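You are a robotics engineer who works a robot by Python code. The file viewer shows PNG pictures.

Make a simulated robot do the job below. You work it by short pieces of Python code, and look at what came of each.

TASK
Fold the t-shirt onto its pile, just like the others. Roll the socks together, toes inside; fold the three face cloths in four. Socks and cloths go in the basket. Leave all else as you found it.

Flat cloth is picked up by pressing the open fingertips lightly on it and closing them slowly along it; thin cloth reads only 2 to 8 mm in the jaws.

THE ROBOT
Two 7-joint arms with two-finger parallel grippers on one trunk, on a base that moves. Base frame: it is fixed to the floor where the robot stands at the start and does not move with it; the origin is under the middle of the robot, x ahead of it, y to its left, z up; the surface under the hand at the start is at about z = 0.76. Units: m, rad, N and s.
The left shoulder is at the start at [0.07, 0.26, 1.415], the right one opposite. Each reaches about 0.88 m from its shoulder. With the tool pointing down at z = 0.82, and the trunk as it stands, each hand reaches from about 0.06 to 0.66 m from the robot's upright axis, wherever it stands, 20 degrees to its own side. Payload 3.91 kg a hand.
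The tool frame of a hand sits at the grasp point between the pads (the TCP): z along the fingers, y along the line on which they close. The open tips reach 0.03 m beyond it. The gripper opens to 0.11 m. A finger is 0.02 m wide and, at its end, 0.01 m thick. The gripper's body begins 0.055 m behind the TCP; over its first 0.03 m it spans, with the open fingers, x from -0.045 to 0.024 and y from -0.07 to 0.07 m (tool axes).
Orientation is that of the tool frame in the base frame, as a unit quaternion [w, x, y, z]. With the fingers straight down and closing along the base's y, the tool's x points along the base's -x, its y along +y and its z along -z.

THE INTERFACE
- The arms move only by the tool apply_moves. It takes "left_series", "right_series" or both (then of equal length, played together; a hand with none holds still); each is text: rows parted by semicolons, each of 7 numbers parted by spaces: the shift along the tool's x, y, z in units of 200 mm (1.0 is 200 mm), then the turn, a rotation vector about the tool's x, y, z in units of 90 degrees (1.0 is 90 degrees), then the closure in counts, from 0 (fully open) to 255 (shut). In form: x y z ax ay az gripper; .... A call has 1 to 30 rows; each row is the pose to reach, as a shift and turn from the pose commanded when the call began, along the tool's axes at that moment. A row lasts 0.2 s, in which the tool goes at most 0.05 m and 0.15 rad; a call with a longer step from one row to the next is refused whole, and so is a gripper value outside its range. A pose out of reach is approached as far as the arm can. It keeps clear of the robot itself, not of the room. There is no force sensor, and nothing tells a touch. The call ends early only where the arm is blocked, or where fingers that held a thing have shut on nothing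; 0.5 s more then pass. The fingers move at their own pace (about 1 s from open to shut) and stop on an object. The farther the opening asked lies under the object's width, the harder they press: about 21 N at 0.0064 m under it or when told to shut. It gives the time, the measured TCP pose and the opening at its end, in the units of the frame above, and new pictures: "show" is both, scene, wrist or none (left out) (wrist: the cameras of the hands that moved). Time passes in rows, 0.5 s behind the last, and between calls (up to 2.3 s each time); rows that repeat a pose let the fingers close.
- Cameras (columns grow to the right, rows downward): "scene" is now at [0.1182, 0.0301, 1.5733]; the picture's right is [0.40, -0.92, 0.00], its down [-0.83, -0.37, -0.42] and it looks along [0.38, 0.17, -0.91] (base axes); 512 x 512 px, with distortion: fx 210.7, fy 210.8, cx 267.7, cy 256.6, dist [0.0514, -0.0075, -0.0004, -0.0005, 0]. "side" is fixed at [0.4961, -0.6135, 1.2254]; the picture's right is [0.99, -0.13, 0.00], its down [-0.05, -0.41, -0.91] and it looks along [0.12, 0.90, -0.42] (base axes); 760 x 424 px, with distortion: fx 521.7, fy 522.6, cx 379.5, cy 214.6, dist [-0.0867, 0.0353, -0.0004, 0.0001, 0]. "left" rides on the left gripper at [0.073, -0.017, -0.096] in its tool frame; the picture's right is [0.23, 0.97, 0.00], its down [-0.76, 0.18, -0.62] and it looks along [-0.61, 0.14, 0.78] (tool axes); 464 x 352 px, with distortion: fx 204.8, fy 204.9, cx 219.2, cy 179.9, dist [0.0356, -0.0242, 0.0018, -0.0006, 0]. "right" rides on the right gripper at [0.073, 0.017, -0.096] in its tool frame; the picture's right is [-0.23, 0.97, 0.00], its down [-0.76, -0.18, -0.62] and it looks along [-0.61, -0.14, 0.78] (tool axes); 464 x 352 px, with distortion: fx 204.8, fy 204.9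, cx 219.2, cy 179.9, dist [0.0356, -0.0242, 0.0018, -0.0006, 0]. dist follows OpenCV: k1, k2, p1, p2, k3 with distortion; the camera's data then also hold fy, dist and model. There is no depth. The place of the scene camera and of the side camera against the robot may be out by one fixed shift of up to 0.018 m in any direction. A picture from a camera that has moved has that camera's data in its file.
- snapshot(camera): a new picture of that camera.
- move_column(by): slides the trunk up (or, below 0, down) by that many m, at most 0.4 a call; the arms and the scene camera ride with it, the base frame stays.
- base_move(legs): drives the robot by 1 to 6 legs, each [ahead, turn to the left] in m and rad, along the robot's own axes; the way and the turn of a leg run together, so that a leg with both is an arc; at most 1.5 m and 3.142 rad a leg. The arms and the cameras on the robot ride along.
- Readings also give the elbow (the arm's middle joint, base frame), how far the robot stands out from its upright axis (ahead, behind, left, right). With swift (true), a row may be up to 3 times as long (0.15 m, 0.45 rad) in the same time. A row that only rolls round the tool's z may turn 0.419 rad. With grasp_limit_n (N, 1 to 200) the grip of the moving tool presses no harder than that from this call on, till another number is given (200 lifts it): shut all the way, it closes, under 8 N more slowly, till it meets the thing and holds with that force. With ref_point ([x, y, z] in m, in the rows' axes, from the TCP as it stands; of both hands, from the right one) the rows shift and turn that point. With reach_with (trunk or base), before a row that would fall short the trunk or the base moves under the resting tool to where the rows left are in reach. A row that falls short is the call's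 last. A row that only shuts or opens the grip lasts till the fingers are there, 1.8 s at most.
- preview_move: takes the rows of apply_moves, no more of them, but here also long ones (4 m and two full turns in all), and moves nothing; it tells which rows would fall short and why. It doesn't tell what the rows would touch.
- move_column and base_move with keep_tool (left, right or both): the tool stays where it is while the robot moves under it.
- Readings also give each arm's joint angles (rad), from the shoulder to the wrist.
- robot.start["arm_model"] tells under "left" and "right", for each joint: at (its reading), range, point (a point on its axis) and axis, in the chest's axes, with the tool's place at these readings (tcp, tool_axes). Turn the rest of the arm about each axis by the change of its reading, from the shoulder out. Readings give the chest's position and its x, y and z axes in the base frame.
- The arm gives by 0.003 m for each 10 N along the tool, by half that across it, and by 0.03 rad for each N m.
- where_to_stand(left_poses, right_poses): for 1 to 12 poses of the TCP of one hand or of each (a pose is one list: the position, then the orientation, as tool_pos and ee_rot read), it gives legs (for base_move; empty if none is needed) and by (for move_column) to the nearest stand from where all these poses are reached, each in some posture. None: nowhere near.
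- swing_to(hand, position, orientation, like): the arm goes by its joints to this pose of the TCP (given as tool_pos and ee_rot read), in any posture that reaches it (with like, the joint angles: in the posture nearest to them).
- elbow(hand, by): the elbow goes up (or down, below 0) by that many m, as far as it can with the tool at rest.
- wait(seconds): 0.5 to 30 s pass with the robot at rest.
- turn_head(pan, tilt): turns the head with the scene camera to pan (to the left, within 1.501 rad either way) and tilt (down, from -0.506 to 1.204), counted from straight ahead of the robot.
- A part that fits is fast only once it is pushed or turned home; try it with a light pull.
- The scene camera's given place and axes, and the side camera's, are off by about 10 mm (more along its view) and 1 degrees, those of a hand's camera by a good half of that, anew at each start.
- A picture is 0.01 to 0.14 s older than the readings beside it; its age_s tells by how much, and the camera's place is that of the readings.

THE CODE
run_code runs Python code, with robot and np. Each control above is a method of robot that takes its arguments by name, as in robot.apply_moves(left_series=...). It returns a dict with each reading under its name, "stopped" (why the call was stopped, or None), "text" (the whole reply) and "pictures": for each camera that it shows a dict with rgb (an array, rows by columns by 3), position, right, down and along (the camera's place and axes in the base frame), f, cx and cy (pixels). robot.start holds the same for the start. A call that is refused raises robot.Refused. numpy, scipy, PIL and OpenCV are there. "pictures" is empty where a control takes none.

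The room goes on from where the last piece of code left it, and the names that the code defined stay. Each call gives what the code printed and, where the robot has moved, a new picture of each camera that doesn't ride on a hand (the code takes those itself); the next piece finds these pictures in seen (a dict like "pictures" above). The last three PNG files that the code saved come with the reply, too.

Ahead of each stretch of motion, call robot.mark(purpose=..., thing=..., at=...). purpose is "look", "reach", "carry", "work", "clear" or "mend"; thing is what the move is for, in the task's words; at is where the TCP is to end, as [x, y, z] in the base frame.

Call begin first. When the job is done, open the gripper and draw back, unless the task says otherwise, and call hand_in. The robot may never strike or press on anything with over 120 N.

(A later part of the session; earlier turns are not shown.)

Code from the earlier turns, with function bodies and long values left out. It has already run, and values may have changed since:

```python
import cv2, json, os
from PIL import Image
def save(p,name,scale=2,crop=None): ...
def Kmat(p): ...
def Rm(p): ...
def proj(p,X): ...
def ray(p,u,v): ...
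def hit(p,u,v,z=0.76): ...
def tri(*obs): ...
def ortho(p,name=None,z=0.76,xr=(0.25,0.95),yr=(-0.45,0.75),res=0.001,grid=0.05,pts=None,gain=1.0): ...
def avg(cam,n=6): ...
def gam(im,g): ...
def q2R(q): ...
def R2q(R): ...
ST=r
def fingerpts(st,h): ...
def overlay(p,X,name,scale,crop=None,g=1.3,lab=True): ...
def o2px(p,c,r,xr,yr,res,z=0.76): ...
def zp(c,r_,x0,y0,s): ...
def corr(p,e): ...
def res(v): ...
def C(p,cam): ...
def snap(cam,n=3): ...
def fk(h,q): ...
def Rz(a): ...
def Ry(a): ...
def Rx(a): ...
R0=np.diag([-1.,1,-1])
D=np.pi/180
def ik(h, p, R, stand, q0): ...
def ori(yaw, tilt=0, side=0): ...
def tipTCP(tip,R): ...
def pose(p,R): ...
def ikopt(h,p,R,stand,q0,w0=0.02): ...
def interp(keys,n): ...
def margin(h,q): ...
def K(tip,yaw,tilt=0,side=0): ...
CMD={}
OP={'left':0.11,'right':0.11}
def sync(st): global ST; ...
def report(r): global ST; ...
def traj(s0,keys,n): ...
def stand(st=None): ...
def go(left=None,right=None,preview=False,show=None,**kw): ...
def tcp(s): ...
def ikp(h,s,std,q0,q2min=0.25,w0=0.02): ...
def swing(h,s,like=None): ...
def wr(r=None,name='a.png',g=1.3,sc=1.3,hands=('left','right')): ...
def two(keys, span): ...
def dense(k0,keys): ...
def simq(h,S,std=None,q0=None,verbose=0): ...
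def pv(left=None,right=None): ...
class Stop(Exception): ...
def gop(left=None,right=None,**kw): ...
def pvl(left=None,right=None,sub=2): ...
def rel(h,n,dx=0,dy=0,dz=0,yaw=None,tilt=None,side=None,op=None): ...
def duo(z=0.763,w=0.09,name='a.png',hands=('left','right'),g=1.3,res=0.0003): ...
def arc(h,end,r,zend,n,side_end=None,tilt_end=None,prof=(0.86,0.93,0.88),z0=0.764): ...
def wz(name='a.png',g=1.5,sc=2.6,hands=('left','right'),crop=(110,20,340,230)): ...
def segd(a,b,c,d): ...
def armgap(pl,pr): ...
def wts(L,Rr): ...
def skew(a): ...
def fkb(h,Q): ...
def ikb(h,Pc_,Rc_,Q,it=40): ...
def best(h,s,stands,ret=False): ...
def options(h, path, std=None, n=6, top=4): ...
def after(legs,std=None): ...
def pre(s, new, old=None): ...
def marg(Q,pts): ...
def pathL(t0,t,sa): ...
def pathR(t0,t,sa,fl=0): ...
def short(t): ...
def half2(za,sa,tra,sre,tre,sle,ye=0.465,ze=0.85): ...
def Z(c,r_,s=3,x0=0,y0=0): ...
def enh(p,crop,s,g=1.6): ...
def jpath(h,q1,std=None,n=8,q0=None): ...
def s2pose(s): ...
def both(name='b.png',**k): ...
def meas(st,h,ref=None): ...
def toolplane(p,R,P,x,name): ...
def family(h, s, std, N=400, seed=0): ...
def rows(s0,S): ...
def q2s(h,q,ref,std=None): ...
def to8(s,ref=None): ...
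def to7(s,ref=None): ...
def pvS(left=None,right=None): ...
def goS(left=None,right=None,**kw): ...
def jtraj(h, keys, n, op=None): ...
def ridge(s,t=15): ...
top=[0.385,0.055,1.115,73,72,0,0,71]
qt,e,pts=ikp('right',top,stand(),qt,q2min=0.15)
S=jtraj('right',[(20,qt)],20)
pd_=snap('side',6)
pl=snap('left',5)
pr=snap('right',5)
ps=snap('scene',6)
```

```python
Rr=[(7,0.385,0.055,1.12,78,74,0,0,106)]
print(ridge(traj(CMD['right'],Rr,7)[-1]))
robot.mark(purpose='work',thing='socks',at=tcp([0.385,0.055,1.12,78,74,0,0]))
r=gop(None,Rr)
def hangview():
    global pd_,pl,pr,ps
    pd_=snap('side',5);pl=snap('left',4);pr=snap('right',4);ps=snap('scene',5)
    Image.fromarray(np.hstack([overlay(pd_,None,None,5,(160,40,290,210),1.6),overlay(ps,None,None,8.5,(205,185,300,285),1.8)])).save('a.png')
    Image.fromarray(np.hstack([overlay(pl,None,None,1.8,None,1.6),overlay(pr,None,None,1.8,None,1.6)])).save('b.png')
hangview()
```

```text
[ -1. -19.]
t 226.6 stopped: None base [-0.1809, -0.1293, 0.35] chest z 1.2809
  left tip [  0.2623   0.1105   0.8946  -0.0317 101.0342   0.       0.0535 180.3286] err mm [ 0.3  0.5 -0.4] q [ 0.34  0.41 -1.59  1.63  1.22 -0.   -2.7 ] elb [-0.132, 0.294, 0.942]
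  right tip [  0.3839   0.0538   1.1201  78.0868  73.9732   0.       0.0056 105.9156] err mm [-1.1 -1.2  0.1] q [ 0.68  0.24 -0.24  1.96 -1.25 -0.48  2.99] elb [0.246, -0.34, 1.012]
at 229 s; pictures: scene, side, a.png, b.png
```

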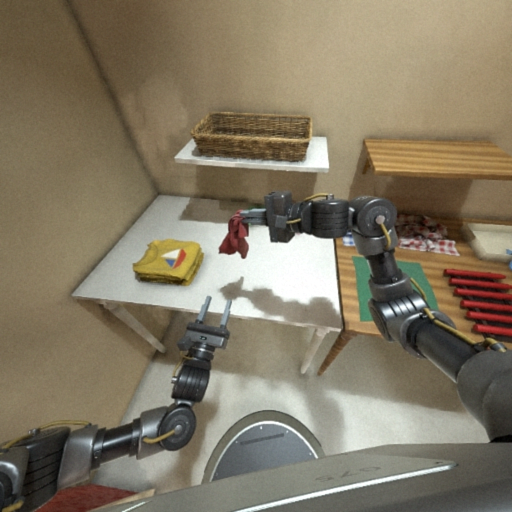

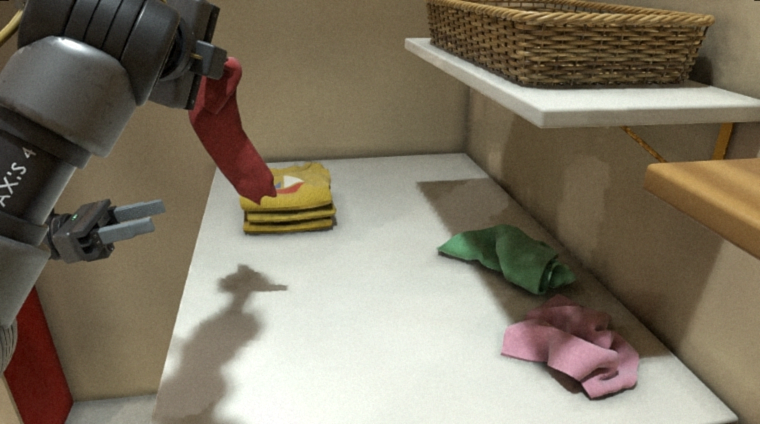

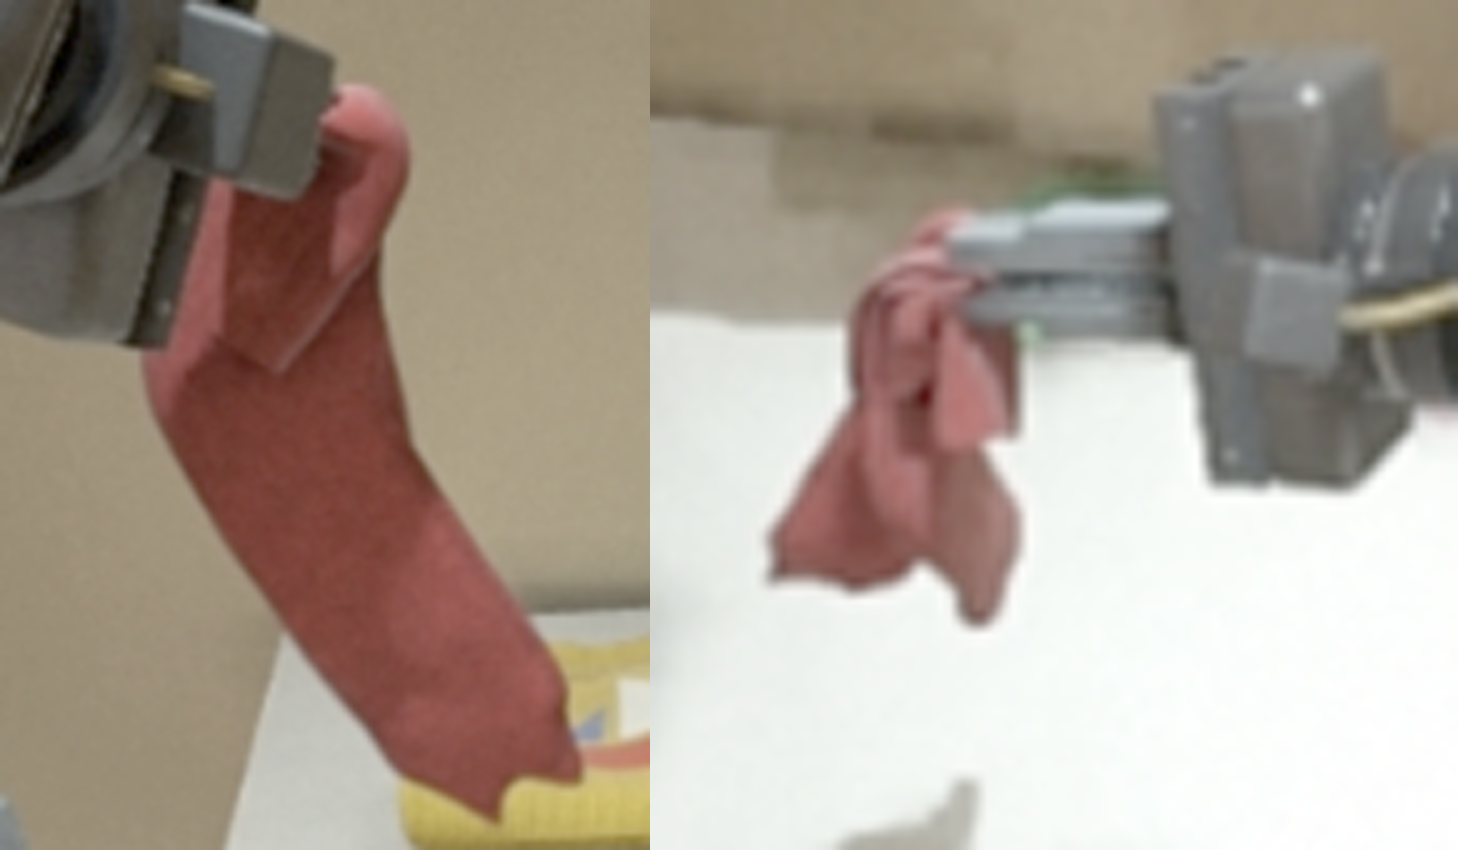

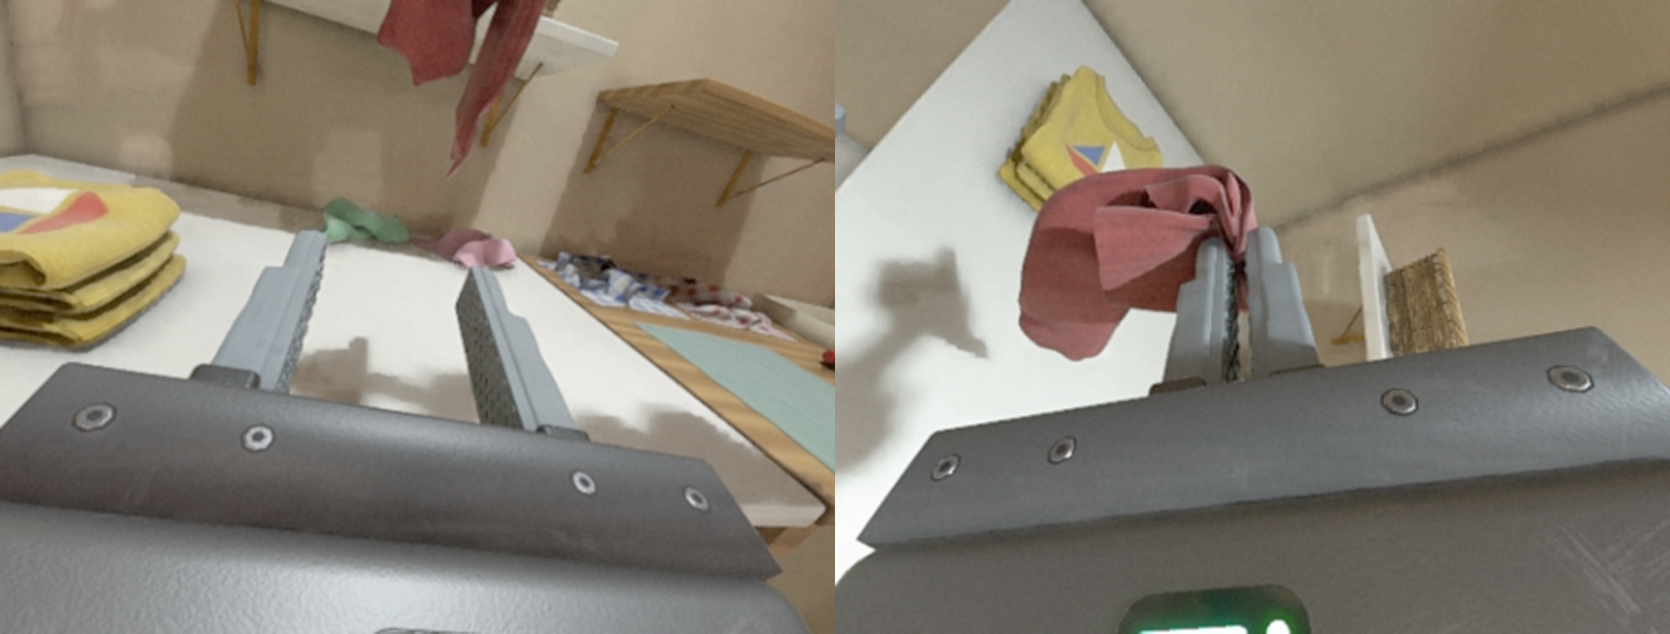

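```python
save(gam(pl['rgb'],1.9),'a.png',7,(190,0,330,110))
print('upper spike1',tri((pl,210,19.4),(ps,219.1,253)))
print('lower spike1',tri((pd_,160+497/5,40+822/5),(pl,449/1.8,178/1.8),(ps,205+330/8.5,185+628/8.5)))
print('lower spike2',hit(pd_,160+580/5,40+778/5,0.93))
for Rr in ([(4,0.385,0.055,1.12,78,74,0,0,120)],[(4,0.385,0.055,1.12,84,74,0,0,120)],[(4,0.385,0.055,1.12,72,74,0,0,120)]):
    print(pv(None,Rr),ridge(traj(CMD['right'],Rr,4)[-1]));simq('right',traj(CMD['right'],Rr,4),verbose=4)
print(ST['text'])
```

```text
upper spike1 (array([0.3663, 0.1352, 0.9816]), [array([-2.1, -1.8]), array([0.7, 0.2])])
lower spike1 (array([0.4135, 0.0734, 0.9193]), [array([-3.3,  1.4]), array([-3.9, -0.7]), array([ 1.4, -1. ])])
lower spike2 [0.4419 0.0817 0.93  ]
right hand would fall short: row 3.. (row 3: joint 5, 7 at its end (1 is at the shoulder); short by 0.003 m and 0.105 rad; another posture of the arm reaches the last pose) [ -4. -32.]
r 4 [ 0.6  -0.    0.05  1.87 -1.45 -0.57  2.98] 0.024 elb [ 0.2  -0.27  0.99] wr [ 0.35 -0.15  1.16]
right hand would fall short: row 3.. (row 3: joint 5, 7 at its end (1 is at the shoulder); short by 0.002 m and 0.087 rad; another posture of the arm reaches the last pose) [  2. -32.]
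r 4 [ 0.66  0.08 -0.01  1.79 -1.45 -0.43  2.98] 0.021 elb [ 0.23 -0.29  1.  ] wr [ 0.37 -0.15  1.16]
right hand would fall short: row 2.. (row 2: joint 5, 7 at its end (1 is at the shoulder); short by 0.002 m and 0.07 rad; another posture of the arm reaches the last pose) [-10. -32.]
r 4 [ 0.56 -0.09  0.09  1.95 -1.45 -0.72  2.98] 0.023 elb [ 0.18 -0.24  0.98] wr [ 0.32 -0.14  1.16]
t: 226.6
left_tool_pos: [0.2329, 0.1105, 0.8889]
left_ee_rot: [-0.002, 0.636, -0.002, 0.772]
left_opening: 0.0535
left_joint angles: [0.339, 0.408, -1.587, 1.63, 1.216, -0.002, -2.705]
left_elbow: [-0.132, 0.294, 0.942]
right_tool_pos: [0.3779, 0.0256, 1.1284]
right_ee_rot: [-0.021, 0.192, 0.775, 0.601]
right_opening: 0.0056
right_joint angles: [0.675, 0.241, -0.236, 1.963, -1.251, -0.485, 2.988]
right_elbow: [0.246, -0.34, 1.012]
right joints allow a turn about the tool's z of: [0.0, -6.109]
trunk travel left (down, up): [-0.791, 0.149]
robot x, y, heading: [-0.1809, -0.1293, 0.35]
stands out: [0.6, 0.28, 0.45, 0.41]
chest position: [-0.1769, -0.1293, 1.2809]
chest axes: [[0.9384, 0.3456, -0.0001], [-0.3456, 0.9384, 0.0], [0.0001, 0.0, 1.0]]
head pan, tilt: [-0.148, 0.848]
at 229 s; pictures: scene, side, a.png
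```

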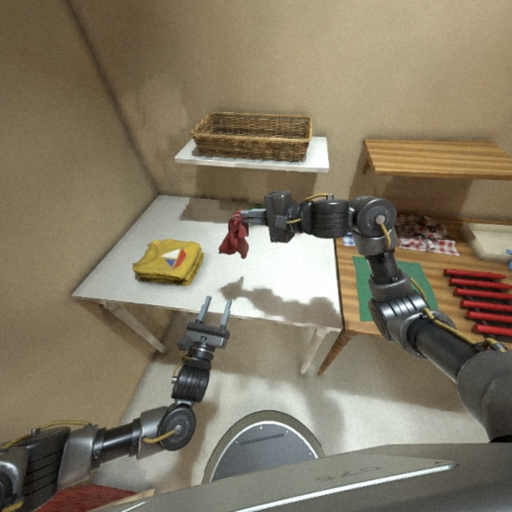

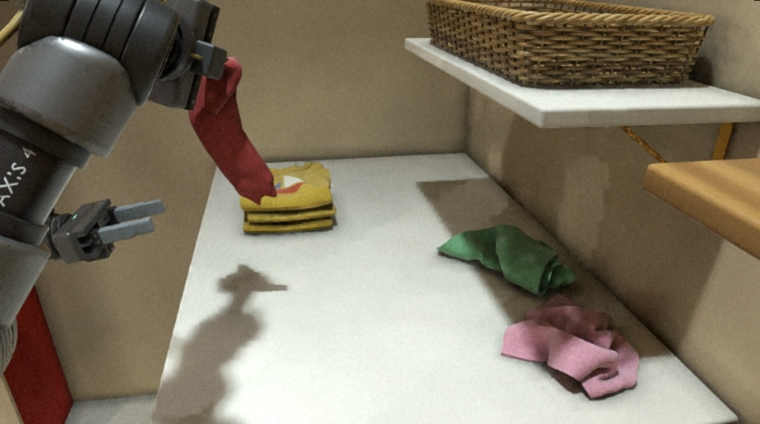

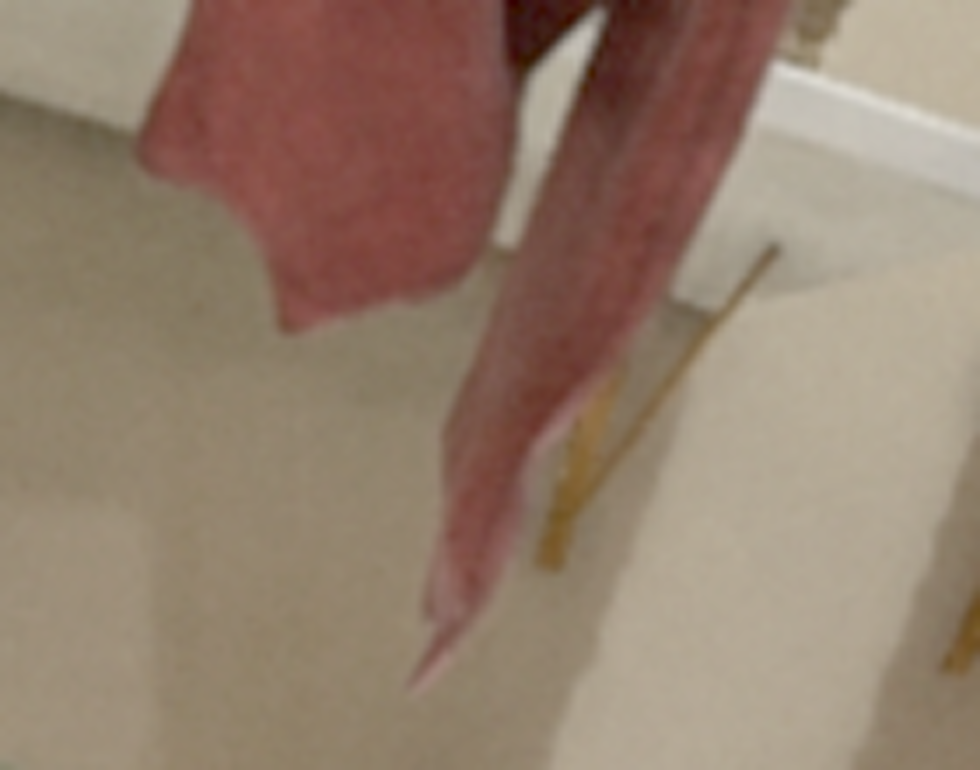

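```python
res=[]
q0=np.array(ST['right_joint angles'])
def ridge_pose(ry,rp,lean,pos):
    # ridge direction (yaw, pitch); lean = turn about the ridge from fingers down
    R=Rz(ry*D)@Ry(-rp*D)@Rx(lean*D)@Ry(-15*D)@R0
    st={'h_ee_rot':R2q(R),'h_tool_pos':tipTCP(np.array(pos),R),'h_opening':0}
    return meas(st,'h',np.array([0,0,0,70,0,0,0,100.]))
print(np.round(CMD['right'],2),np.round(ridge_pose(-1,-19,70,[0.385,0.055,1.12]),2))
for ry in (-35,-18,0,15):
  for lean in (40,55,70,90):
    out=[]
    for rp in (-20,-30,-40):
        s=ridge_pose(ry,rp,lean,[0.385,0.055,1.12]);Q,m,pts=family('right',s,stand(),120)
        Q[:,6]=np.where(Q[:,6]>4.5,Q[:,6]-2*np.pi,Q[:,6]);k=(m>0.03)&(Q[:,6]<2.97)&(Q[:,6]>0)
        out.append('%s'%np.round(Q[k][np.argmin(np.abs(Q[k]-q0).sum(1))],1) if k.any() else '-')
    print(ry,lean,out)
```

```text
[  0.38   0.06   1.12  78.    74.     0.     0.   106.  ] [  0.38   0.06   1.12  80.41  66.63   0.     0.   104.56]
-35 40 ['-', '-', '-']
-35 55 ['[ 0.6 -0.2 -0.5  2.1  0.5 -1.8  1.4]', '[ 0.7 -0.2 -0.5  2.1  0.9 -1.9  1.2]', '-']
-35 70 ['[ 0.5 -0.2 -0.6  2.2  0.9 -1.5  1.1]', '[ 0.6 -0.2 -0.7  2.1  1.4 -1.6  0.9]', '-']
-35 90 ['[ 0.4  0.  -0.7  2.2  0.5 -0.9  1.8]', '[ 0.3 -0.1 -0.5  2.2  0.3 -1.   1.9]', '[ 0.4  0.1 -0.7  2.2  0.4 -1.1  2.3]']
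-18 40 ['-', '-', '-']
-18 55 ['-', '-', '-']
-18 70 ['-', '-', '-']
-18 90 ['[ 0.4  0.1 -0.3  2.1 -0.7 -0.8  2.6]', '[ 0.4  0.  -0.2  2.1 -0.8 -0.8  2.8]', '-']
0 40 ['-', '-', '-']
0 55 ['-', '-', '-']
0 70 ['-', '-', '-']
0 90 ['[ 0.5  0.2 -0.2  2.  -1.  -0.4  2.8]', '[ 0.5  0.1 -0.   1.9 -1.3 -0.5  3. ]', '-']
15 40 ['[ 1.5  0.3 -1.1  1.4 -1.4  0.1  3. ]', '[ 1.6  0.3 -1.2  1.3 -1.4  0.3  3. ]', '[ 1.6  0.3 -1.3  1.  -1.4  0.6  2.9]']
15 55 ['[ 1.2  0.4 -0.7  1.6 -1.4 -0.   2.9]', '-', '-']
15 70 ['[ 0.9  0.3 -0.3  1.7 -1.4 -0.1  2.9]', '-', '-']
15 90 ['[ 0.6  0.2 -0.2  1.7 -1.2 -0.1  2.7]', '[ 0.7  0.2 -0.2  1.7 -1.3 -0.1  2.9]', '-']
at 229 s; pictures: none, as the robot has not moved
```

```python
s=ridge_pose(-24,-33,88,[0.385,0.075,1.12]);print(np.round(s,2))
Rr=[(9,*s)]
L=[(9,0.305,0.12,0.905,-16,106,0,0.07,180)]
print(pv(L,Rr));simq('right',traj(CMD['right'],Rr,9),verbose=3);simq('left',traj(CMD['left'],L,9),verbose=9)
robot.mark(purpose='work',thing='socks',at=tcp(s[:7]))
r=gop(L,Rr);hangview()
```

```text
[  0.38   0.07   1.12  54.37  80.26   0.     0.   121.74]
every row is in reach
r 3 [ 0.58  0.01 -0.02  2.01 -1.39 -0.71  2.98] 0.0 elb [ 0.2  -0.27  0.98] wr [ 0.31 -0.14  1.17]
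r 6 [ 0.45 -0.15 -0.01  2.08 -1.18 -0.94  2.85] 0.0 elb [ 0.14 -0.23  0.96] wr [ 0.28 -0.12  1.16]
r 9 [ 0.34 -0.3  -0.01  2.1  -0.89 -1.03  2.54] 0.0 elb [ 0.08 -0.19  0.95] wr [ 0.26 -0.1   1.16]
l 9 [ 0.49  0.48 -1.61  1.47  1.02  0.2  -2.38] 0.0 elb [-0.1   0.33  0.97] wr [0.1  0.18 0.84]
t 230.9 stopped: None base [-0.1809, -0.1293, 0.35] chest z 1.2815
  left tip [  0.3054   0.1203   0.905  -16.0337 105.9786   0.       0.0695 180.1996] err mm [ 0.4  0.3 -0. ] q [ 0.49  0.48 -1.6   1.47  1.01  0.21 -2.38] elb [-0.097, 0.333, 0.972]
  right tip [  0.3841   0.0737   1.1206  54.5228  80.3701   0.       0.0055 121.5702] err mm [-0.9 -1.3  0.6] q [ 0.36 -0.15 -0.15  2.12 -0.76 -1.    2.64] elb [0.107, -0.237, 0.942]
at 233 s; pictures: scene, side, a.png, b.png
```

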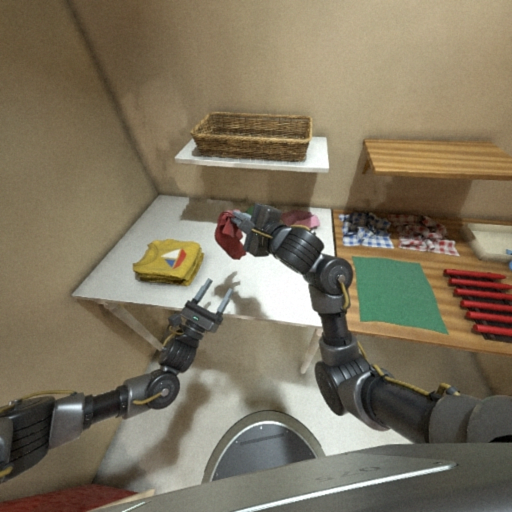

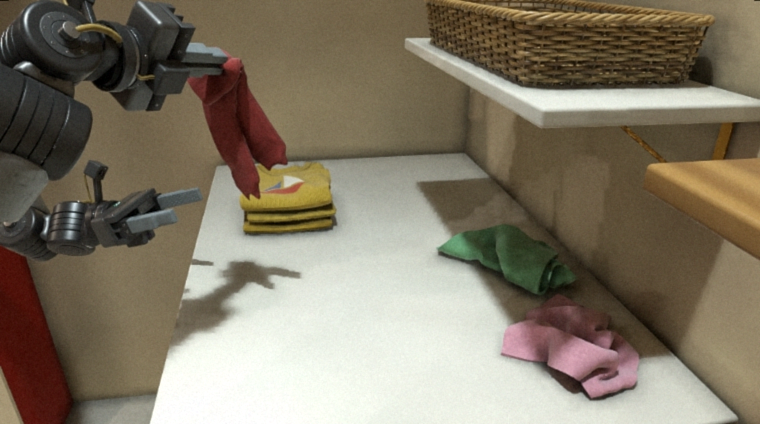

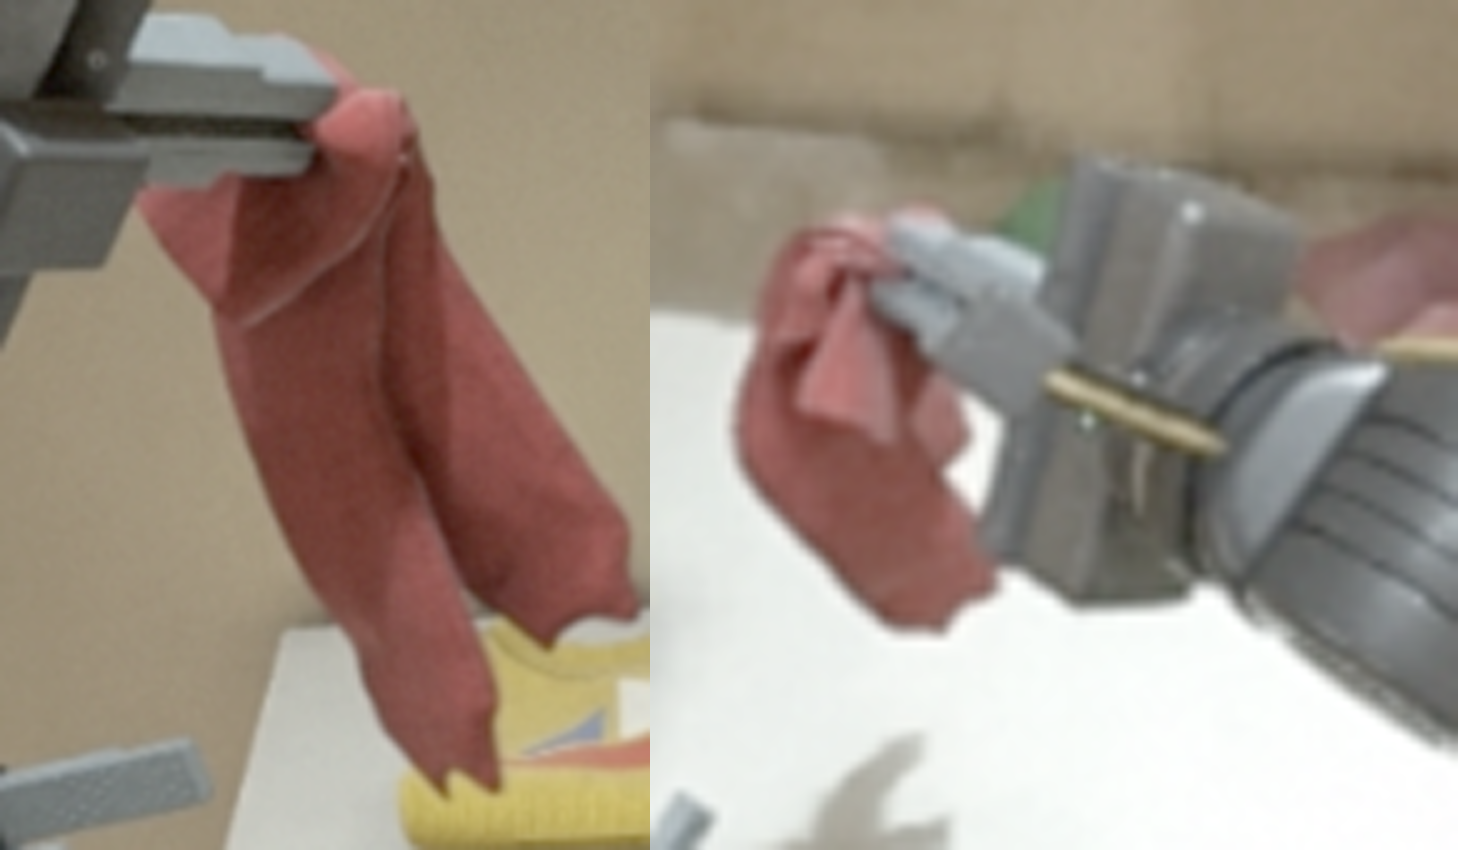

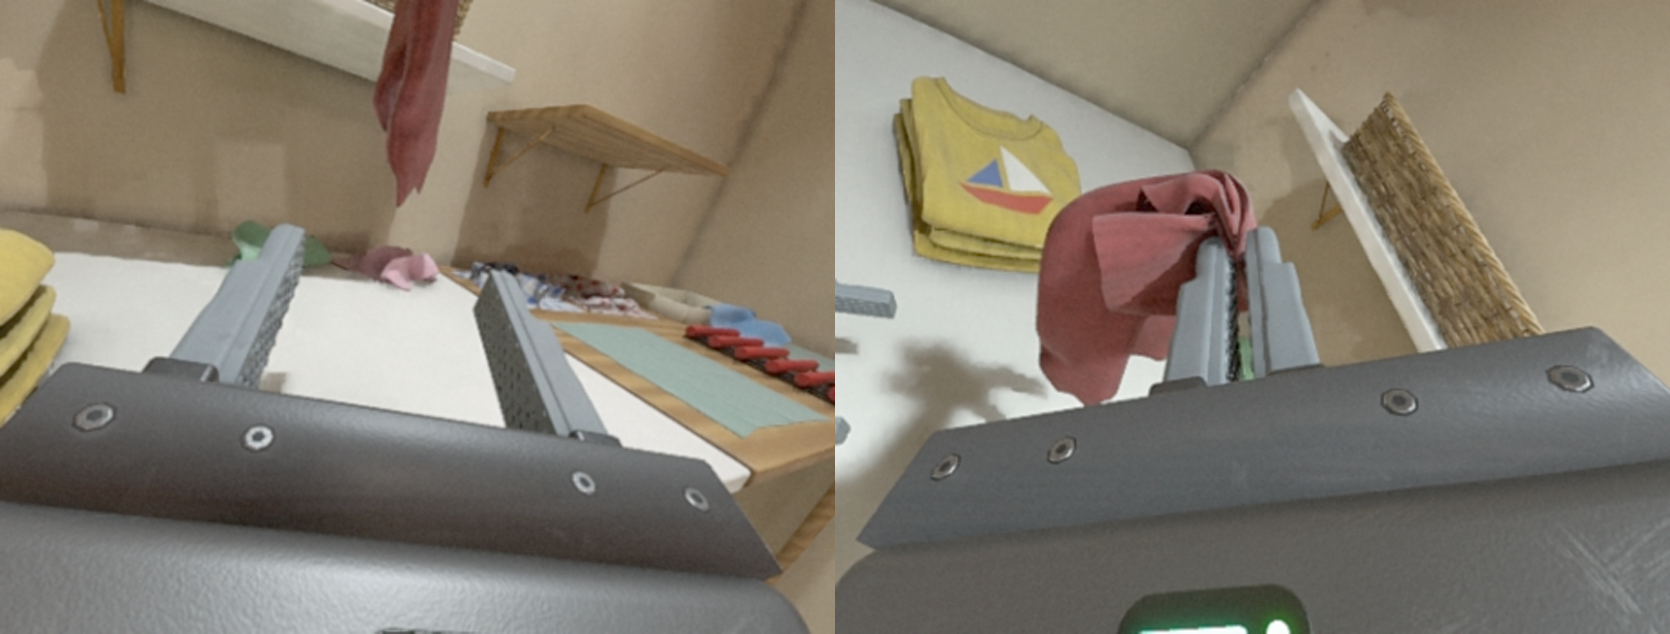

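```python
save(gam(pl['rgb'],1.9),'a.png',8,(180,10,290,125))
save(gam(pd_['rgb'],1.7),'b.png',10,(205,110,300,205))
print(pl['position'])
```

```text
[0.1775 0.1734 0.9381]
at 233 s; pictures: a.png, b.png
```

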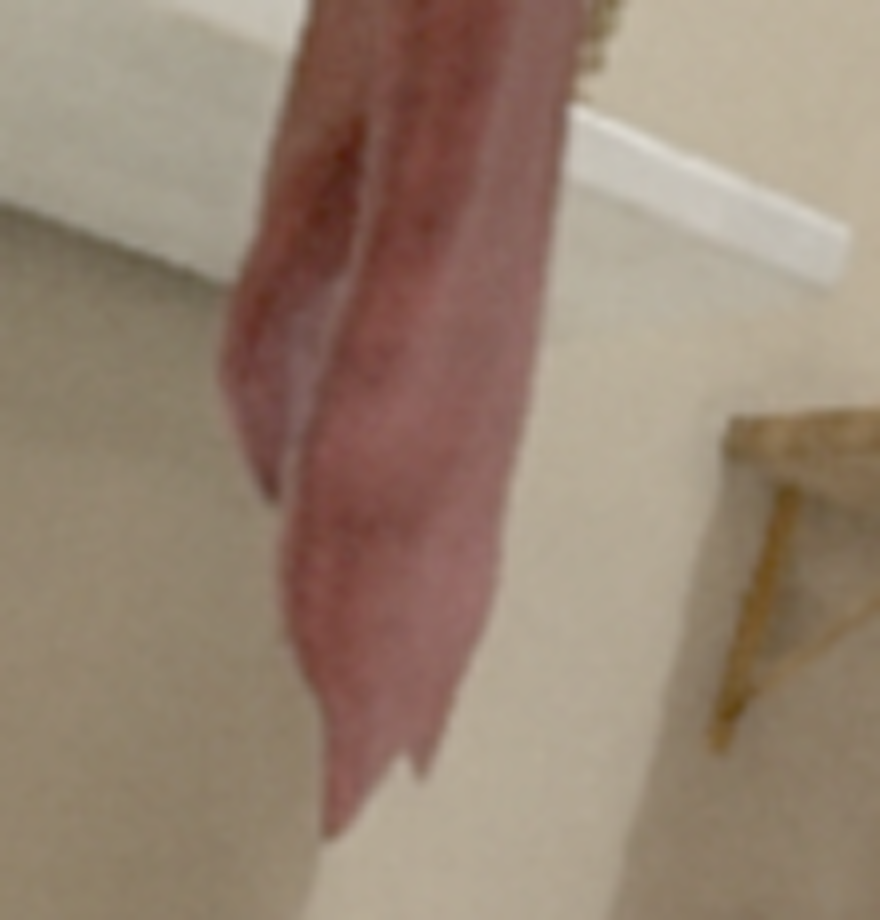

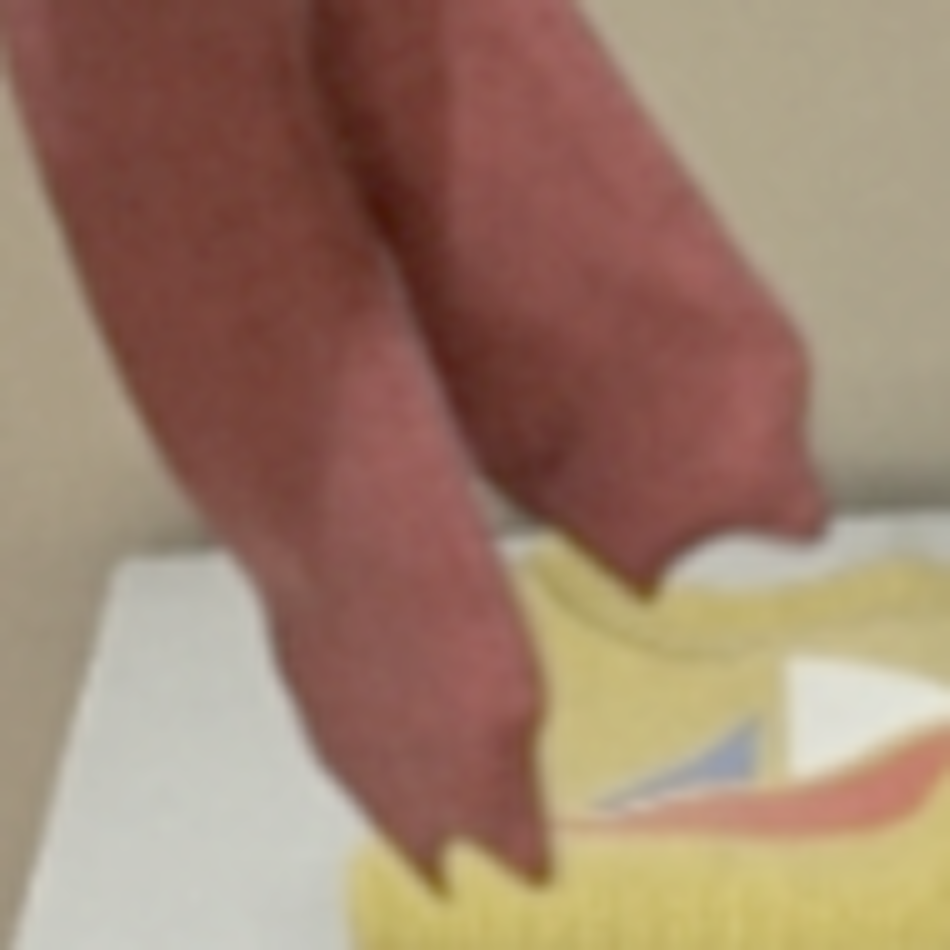

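```python
fs=lambda u,v:(pd_,205+(u+.5)/10-.5,110+(v+.5)/10-.5)
fl=lambda u,v:(pl,180+(u+.5)/8-.5,10+(v+.5)/8-.5)
print('L1',tri(fs(440,897),fl(332,842)))
print('L2',tri(fs(543,885),fl(420,783)))
print('U1',tri(fs(648,602),fl(273,503)))
for y in (0.06,0.075): 
    for uv in ((828,535),(805,345)):
        p,u,v=fs(*uv);d=ray(p,u,v);print(y,p['position']+d*(y-p['position'][1])/d[1])
print(np.round(proj(pd_,np.array([CMD['left'][:3],CMD['right'][:3]])),1))
overlay(pd_,np.array([s2pose(CMD[h])[0]+s2pose(CMD[h])[1]@[x,y*OP[h]/2,0.03] for h in('left','right') for x in(-.01,.01) for y in(-1,1)]),'a.png',5,(120,30,300,230),1.5);
```

```text
L1 (array([0.4014, 0.0879, 0.9216]), [array([-0.3,  1.4]), array([-0.5, -1.9])])
L2 (array([0.4185, 0.0692, 0.9308]), [array([-0.2,  1.3]), array([-0.4, -1.6])])
U1 (array([0.4345, 0.0945, 0.963 ]), [array([0.1, 1.2]), array([-0.2, -1.7])])
0.06 [0.4626 0.06   0.9859]
0.06 [0.4614 0.06   1.0126]
0.075 [0.4618 0.075  0.9806]
0.075 [0.4605 0.075  1.0079]
[[186.6 205.3]
 [218.8  61.2]]
at 233 s; pictures: a.png
```

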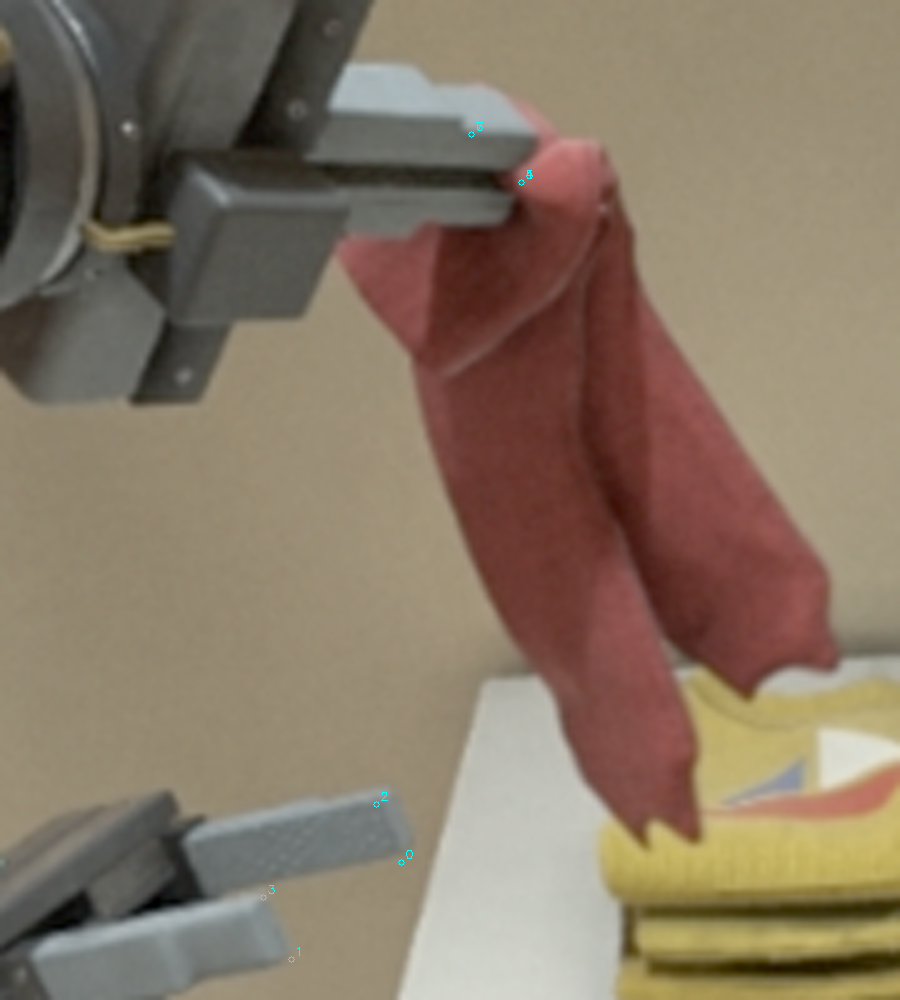

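```python
st0=stand()
def qr(s,std,N=160):
    Q,m,pts=family('left',s,std,N);k=(m>0.08)&(Q[:,6]>1.0)&(Q[:,6]<5.7)&(np.abs(Q[:,5])<1.2)
    return '%.2f-%.2f'%(Q[k,6].min(),Q[k,6].max()) if k.any() else 'none'
for name,b in (('here',st0[:3]),('turn0.1',(st0[0],st0[1],0.1)),('turn-0.1',(st0[0],st0[1],-0.1)),('back',(st0[0]-0.08,st0[1]-0.02,0.2))):
    for y in (0.11,0.18):
        print(name,y,[(z,qr([0.335,y,0.772,3,87,0,0.04,180],(*b,z))) for z in (1.15,1.22,1.28,1.35)])
```

```text
here 0.11 [(1.15, '3.02-3.68'), (1.22, '3.06-3.94'), (1.28, '3.07-4.25'), (1.35, '3.14-4.38')]
here 0.18 [(1.15, '3.17-3.88'), (1.22, '3.16-4.12'), (1.28, '2.97-4.37'), (1.35, '2.82-4.56')]
turn0.1 0.11 [(1.15, '3.03-3.45'), (1.22, '3.07-3.69'), (1.28, '3.11-3.94'), (1.35, '3.07-4.47')]
turn0.1 0.18 [(1.15, '3.12-3.64'), (1.22, '3.10-3.86'), (1.28, '3.06-4.08'), (1.35, '2.85-4.57')]
turn-0.1 0.11 [(1.15, '3.08-3.35'), (1.22, '3.09-3.59'), (1.28, '3.16-3.78'), (1.35, '3.14-4.12')]
turn-0.1 0.18 [(1.15, '3.25-3.55'), (1.22, '3.26-3.75'), (1.28, '3.16-3.92'), (1.35, '2.95-4.28')]
back 0.11 [(1.15, '3.06-3.96'), (1.22, '3.14-4.27'), (1.28, '3.11-4.61'), (1.35, '3.12-3.83')]
back 0.18 [(1.15, '3.07-4.17'), (1.22, '3.01-4.42'), (1.28, '2.91-4.69'), (1.35, '2.44-3.96')]
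at 233 s; pictures: none, as the robot has not moved
```

```python
std2=(*stand()[:3],1.345)
sB=[0.335,0.185,0.772,3,87,0,0.045,180]
Q,m,pts=family('left',sB,std2,400);k=(m>0.0)&(Q[:,6]>1.5)&(Q[:,6]<3.4);o=np.argsort(Q[k,6]);print(np.round(np.c_[Q[k][o],m[k][o]][::3],2))
qa=np.array(ST['right_joint angles']);qa,e,_=ikp('right',CMD['right'],std2,qa,q2min=-0.1);print('A now',np.round(qa,2),e)
keysA=[(0.335,0.15,0.99,-5,-25,75),(0.32,0.115,0.92,8,-13,55),(0.32,0.06,0.84,26,0,28),(0.333,0.011,0.768,45,0,0)]
for kx in keysA:
    s=ridge_pose(*kx[3:],kx[:3]);qa,e,pts=ikp('right',s,std2,qa,q2min=0.0);print(np.round(s,2),np.round(qa,2),round(e,4),np.round(pts[3],2))
```

```text
[[ 0.13 -0.16  0.26  0.83 -0.57  0.42  2.65  0.01]
 [ 0.12 -0.13  0.16  0.86 -0.47  0.44  2.74  0.05]
 [ 0.11 -0.1   0.06  0.88 -0.38  0.47  2.83  0.09]
 [ 0.1  -0.08 -0.04  0.9  -0.28  0.48  2.92  0.13]
 [ 0.1  -0.05 -0.14  0.91 -0.18  0.49  3.02  0.17]
 [ 0.1  -0.01 -0.25  0.91 -0.05  0.5   3.13  0.22]
 [ 0.11  0.   -0.3   0.92  0.    0.5   3.18  0.24]
 [ 0.12  0.02 -0.38  0.91  0.08  0.5   3.25  0.27]
 [ 0.12  0.03 -0.41  0.91  0.12  0.5   3.28  0.29]
 [ 0.13  0.04 -0.45  0.91  0.16  0.49  3.32  0.31]
 [ 0.14  0.06 -0.53  0.9   0.24  0.49  3.39  0.34]]
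A now [ 0.25 -0.05 -0.29  2.02 -0.46 -0.82  2.44] 2.584559504745892e-07
[  0.34   0.15   0.99  77.13  70.37   0.     0.   111.65] [ 0.35  0.01 -0.42  1.61 -0.74 -0.53  2.32] 0.0 [ 0.12 -0.29  1.  ]
[ 0.32  0.12  0.92 88.84 53.27  0.    0.   95.2 ] [ 0.51  0.13 -0.55  1.47 -1.01 -0.55  2.21] 0.0 [ 0.18 -0.31  1.03]
[ 0.32  0.06  0.84 86.28 31.48  0.    0.   64.04] [ 0.63  0.19 -0.8   1.38 -1.09 -0.71  1.9 ] 0.0 [ 0.22 -0.32  1.05]
[ 0.33  0.01  0.77 45.   15.    0.    0.   -0.  ] [ 0.73  0.16 -1.12  1.2  -1.03 -0.91  1.6 ] 0.0 [ 0.23 -0.29  1.07]
at 233 s; pictures: none, as the robot has not moved
```

```python
robot.mark(purpose='mend',thing='socks',at=tcp([0.333,0.011,0.768,45,15,0,0]))
r=robot.move_column(by=0.063,keep_tool='both');sync(r);report(r)
kA=[ridge_pose(*kx[3:],kx[:3]) for kx in keysA]
Rr=[(5,*ridge_pose(-19,-32,85,[0.375,0.10,1.10])),(14,*kA[0]),(22,*kA[1])]
L=[(8,0.24,0.185,0.88,-5,94,0,0.06,142),(22,0.225,0.205,0.86,0,88,0,0.05,45)]
print(pv(L,Rr));simq('right',traj(CMD['right'],Rr,22),verbose=6);simq('left',traj(CMD['left'],L,22),verbose=6);
```

```text
t 233.9 stopped: None base [-0.1809, -0.1293, 0.35] chest z 1.2912
  left tip [  0.3052   0.12     0.9041 -15.8684 105.982    0.       0.0695 180.1764] err mm [0. 0. 0.] q [ 0.48  0.46 -1.6   1.42  1.02  0.23 -2.37] elb [-0.097, 0.326, 0.978]
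  right tip [  0.3845   0.0742   1.1196  54.6115  80.3672   0.       0.0055 121.6589] err mm [0. 0. 0.] q [ 0.33 -0.15 -0.15  2.1  -0.73 -0.98  2.59] elb [0.098, -0.238, 0.948]
step too long left [0.015 0.153]
r 6 [ 0.38 -0.12 -0.19  1.99 -0.86 -0.9   2.65] 0.0 elb [ 0.12 -0.24  0.95] wr [ 0.27 -0.08  1.14]
r 12 [ 0.37 -0.09 -0.26  1.78 -0.9  -0.72  2.47] 0.0 elb [ 0.12 -0.25  0.95] wr [ 0.28 -0.06  1.08]
r 18 [ 0.47  0.02 -0.35  1.63 -1.11 -0.66  2.39] 0.0 elb [ 0.16 -0.28  0.97] wr [ 0.31 -0.06  1.05]
r 22 [ 0.54  0.07 -0.41  1.58 -1.24 -0.66  2.35] 0.0 elb [ 0.19 -0.29  0.98] wr [ 0.32 -0.06  1.05]
l 6 [ 0.35  0.62 -1.54  1.67  1.02  0.05 -2.06] 0.0 elb [-0.16  0.36  0.99] wr [0.03 0.2  0.86]
l 12 [ 0.26  0.66 -1.43  1.74  0.98 -0.03 -1.41] 0.0 elb [-0.19  0.36  0.99] wr [0.01 0.2  0.87]
l 18 [ 0.18  0.66 -1.31  1.77  0.91 -0.06 -0.58] 0.0 elb [-0.21  0.36  0.98] wr [0.01 0.21 0.87]
l 22 [ 0.15  0.65 -1.27  1.77  0.88 -0.06 -0.28] 0.0 elb [-0.22  0.35  0.98] wr [0.01 0.2  0.87]
at 234 s; pictures: scene, side
```

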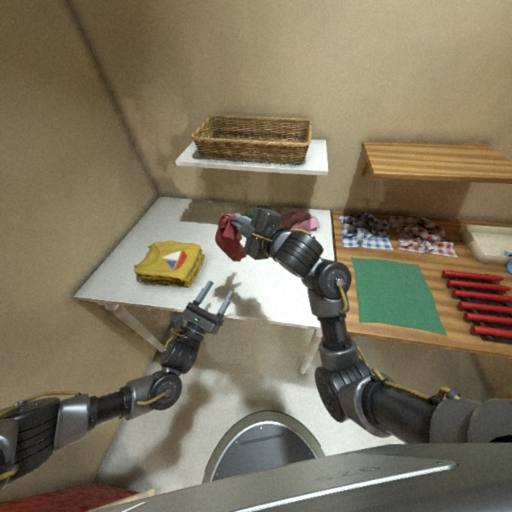

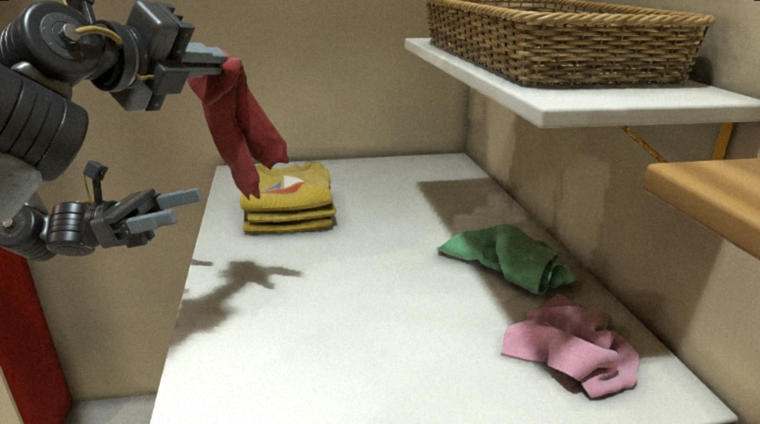

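```python
print(r['text'][:300])
keysA[0]=(0.332,0.18,0.975,-3,-24,73);keysA[1]=(0.32,0.125,0.915,9,-13,55)
kA=[ridge_pose(*kx[3:],kx[:3]) for kx in keysA]
Rr=[(6,*ridge_pose(-18,-32,85,[0.37,0.115,1.09])),(15,*kA[0]),(23,*kA[1])]
L=[(8,0.24,0.185,0.88,-5,94,0,0.06,142),(23,0.225,0.205,0.86,0,88,0,0.05,45)]
r=gop(L,Rr)
k9=dict(z=0.765,xr=(0.22,0.46),yr=(-0.08,0.30),res=0.0005,grid=0.02,gain=1.3)
pd_=snap('side',4);pr=snap('right',3);ps=snap('scene',4)
save(gam(pd_['rgb'],1.4),'a.png',5,(120,130,320,340));save(gam(pr['rgb'],1.4),'b.png',2.2)
```

```text
t: 233.9
left_tool_pos: [0.2775, 0.1279, 0.8958]
left_ee_rot: [0.109, 0.596, -0.084, 0.791]
left_opening: 0.0695
left_joint angles: [0.48, 0.459, -1.6, 1.424, 1.023, 0.229, -2.365]
left_elbow: [-0.097, 0.326, 0.978]
right_tool_pos: [0.3674, 0.0501, 1.1246]
right_ee_rot: [0.021, 0.422, 0.637, 0.645]

t 240.2 stopped: None base [-0.1809, -0.1293, 0.35] chest z 1.2926
  left tip [ 0.2277  0.2025  0.8608 -0.1181 87.7558  0.      0.0505 45.2561] err mm [ 2.7 -2.5  0.8] q [ 0.14  0.65 -1.25  1.77  0.86 -0.06 -0.29] elb [-0.221, 0.35, 0.978]
  right tip [ 0.3188  0.1257  0.9157 89.6624 53.4251  0.      0.0048 95.4385] err mm [-1.2  0.7  0.7] q [ 0.54  0.04 -0.41  1.54 -1.22 -0.67  2.31] elb [0.184, -0.277, 0.982]
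at 240 s; pictures: scene, side, a.png, b.png
```

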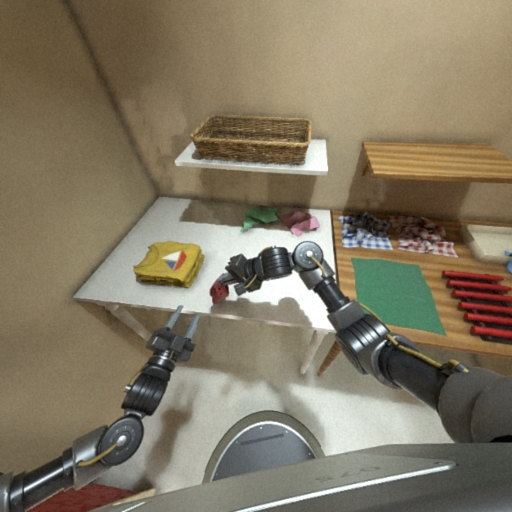

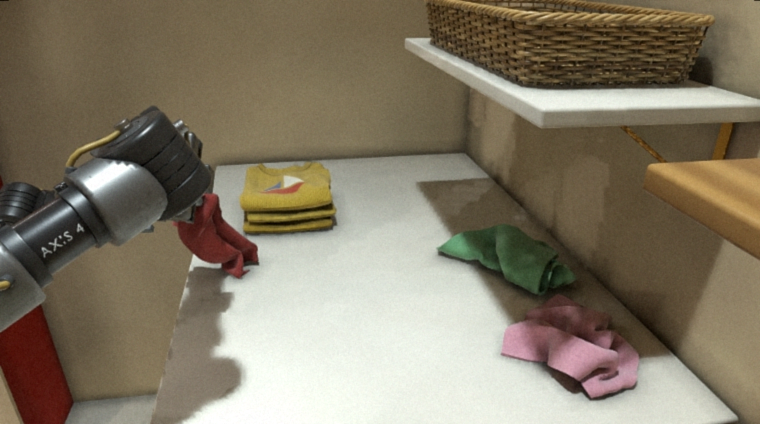

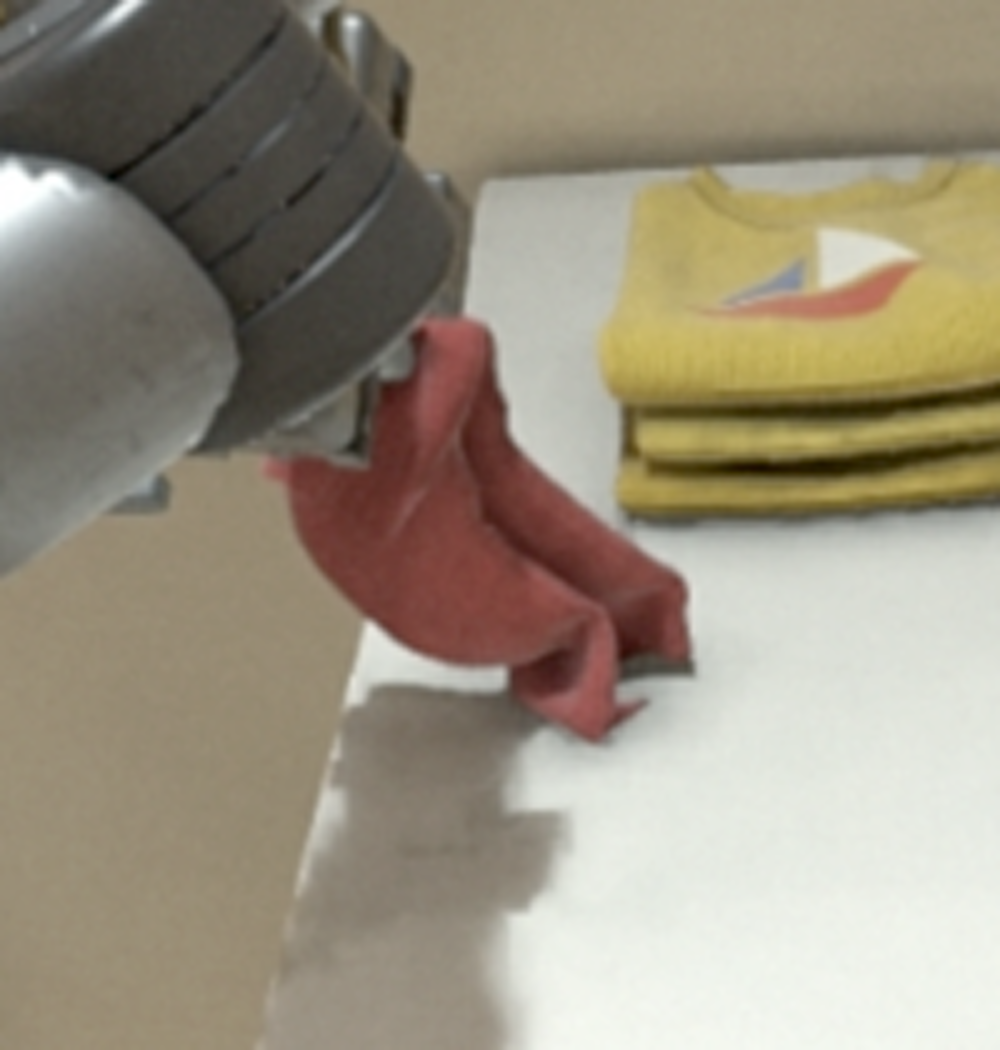

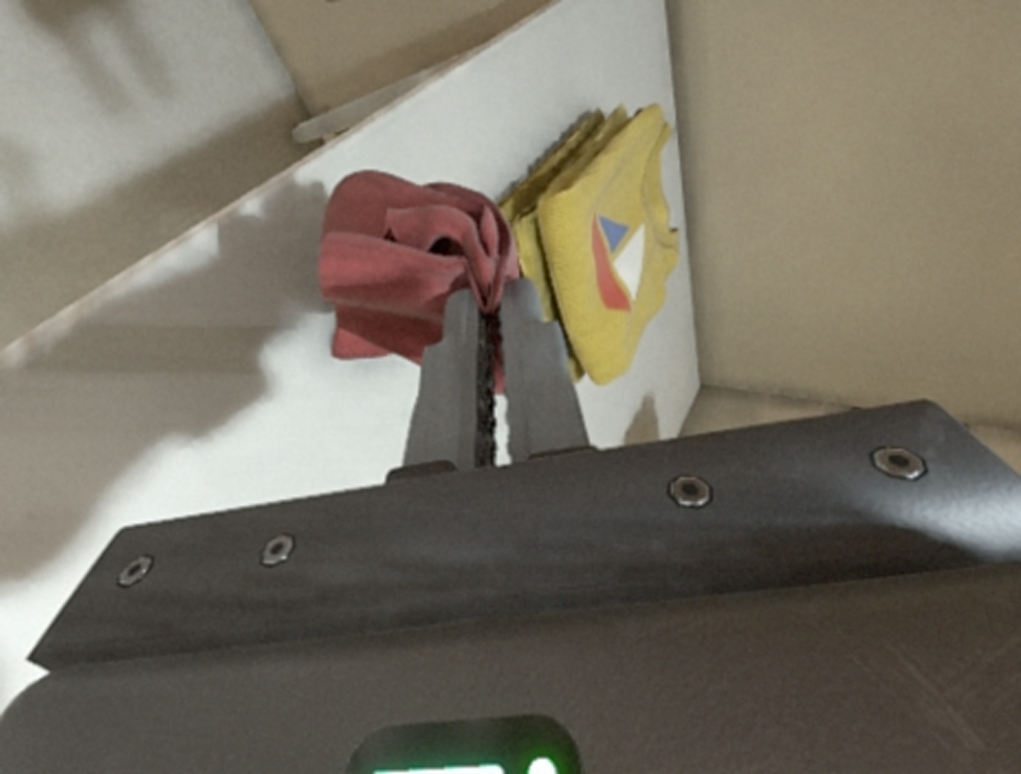

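```python
for uv in ((600,740),(648,703),(692,670),(512,690)): print(hit(pd_,120+uv[0]/5,130+uv[1]/5,0.762))
pl=snap('left',3);save(gam(pl['rgb'],1.5),'a.png',2.2)
save(gam(ps['rgb'],1.5),'b.png',12,(190,260,260,320))
```

```text
[0.3662 0.1381 0.762 ]
[0.3798 0.16   0.762 ]
[0.393  0.1804 0.762 ]
[0.3325 0.1738 0.762 ]
at 240 s; pictures: a.png, b.png
```

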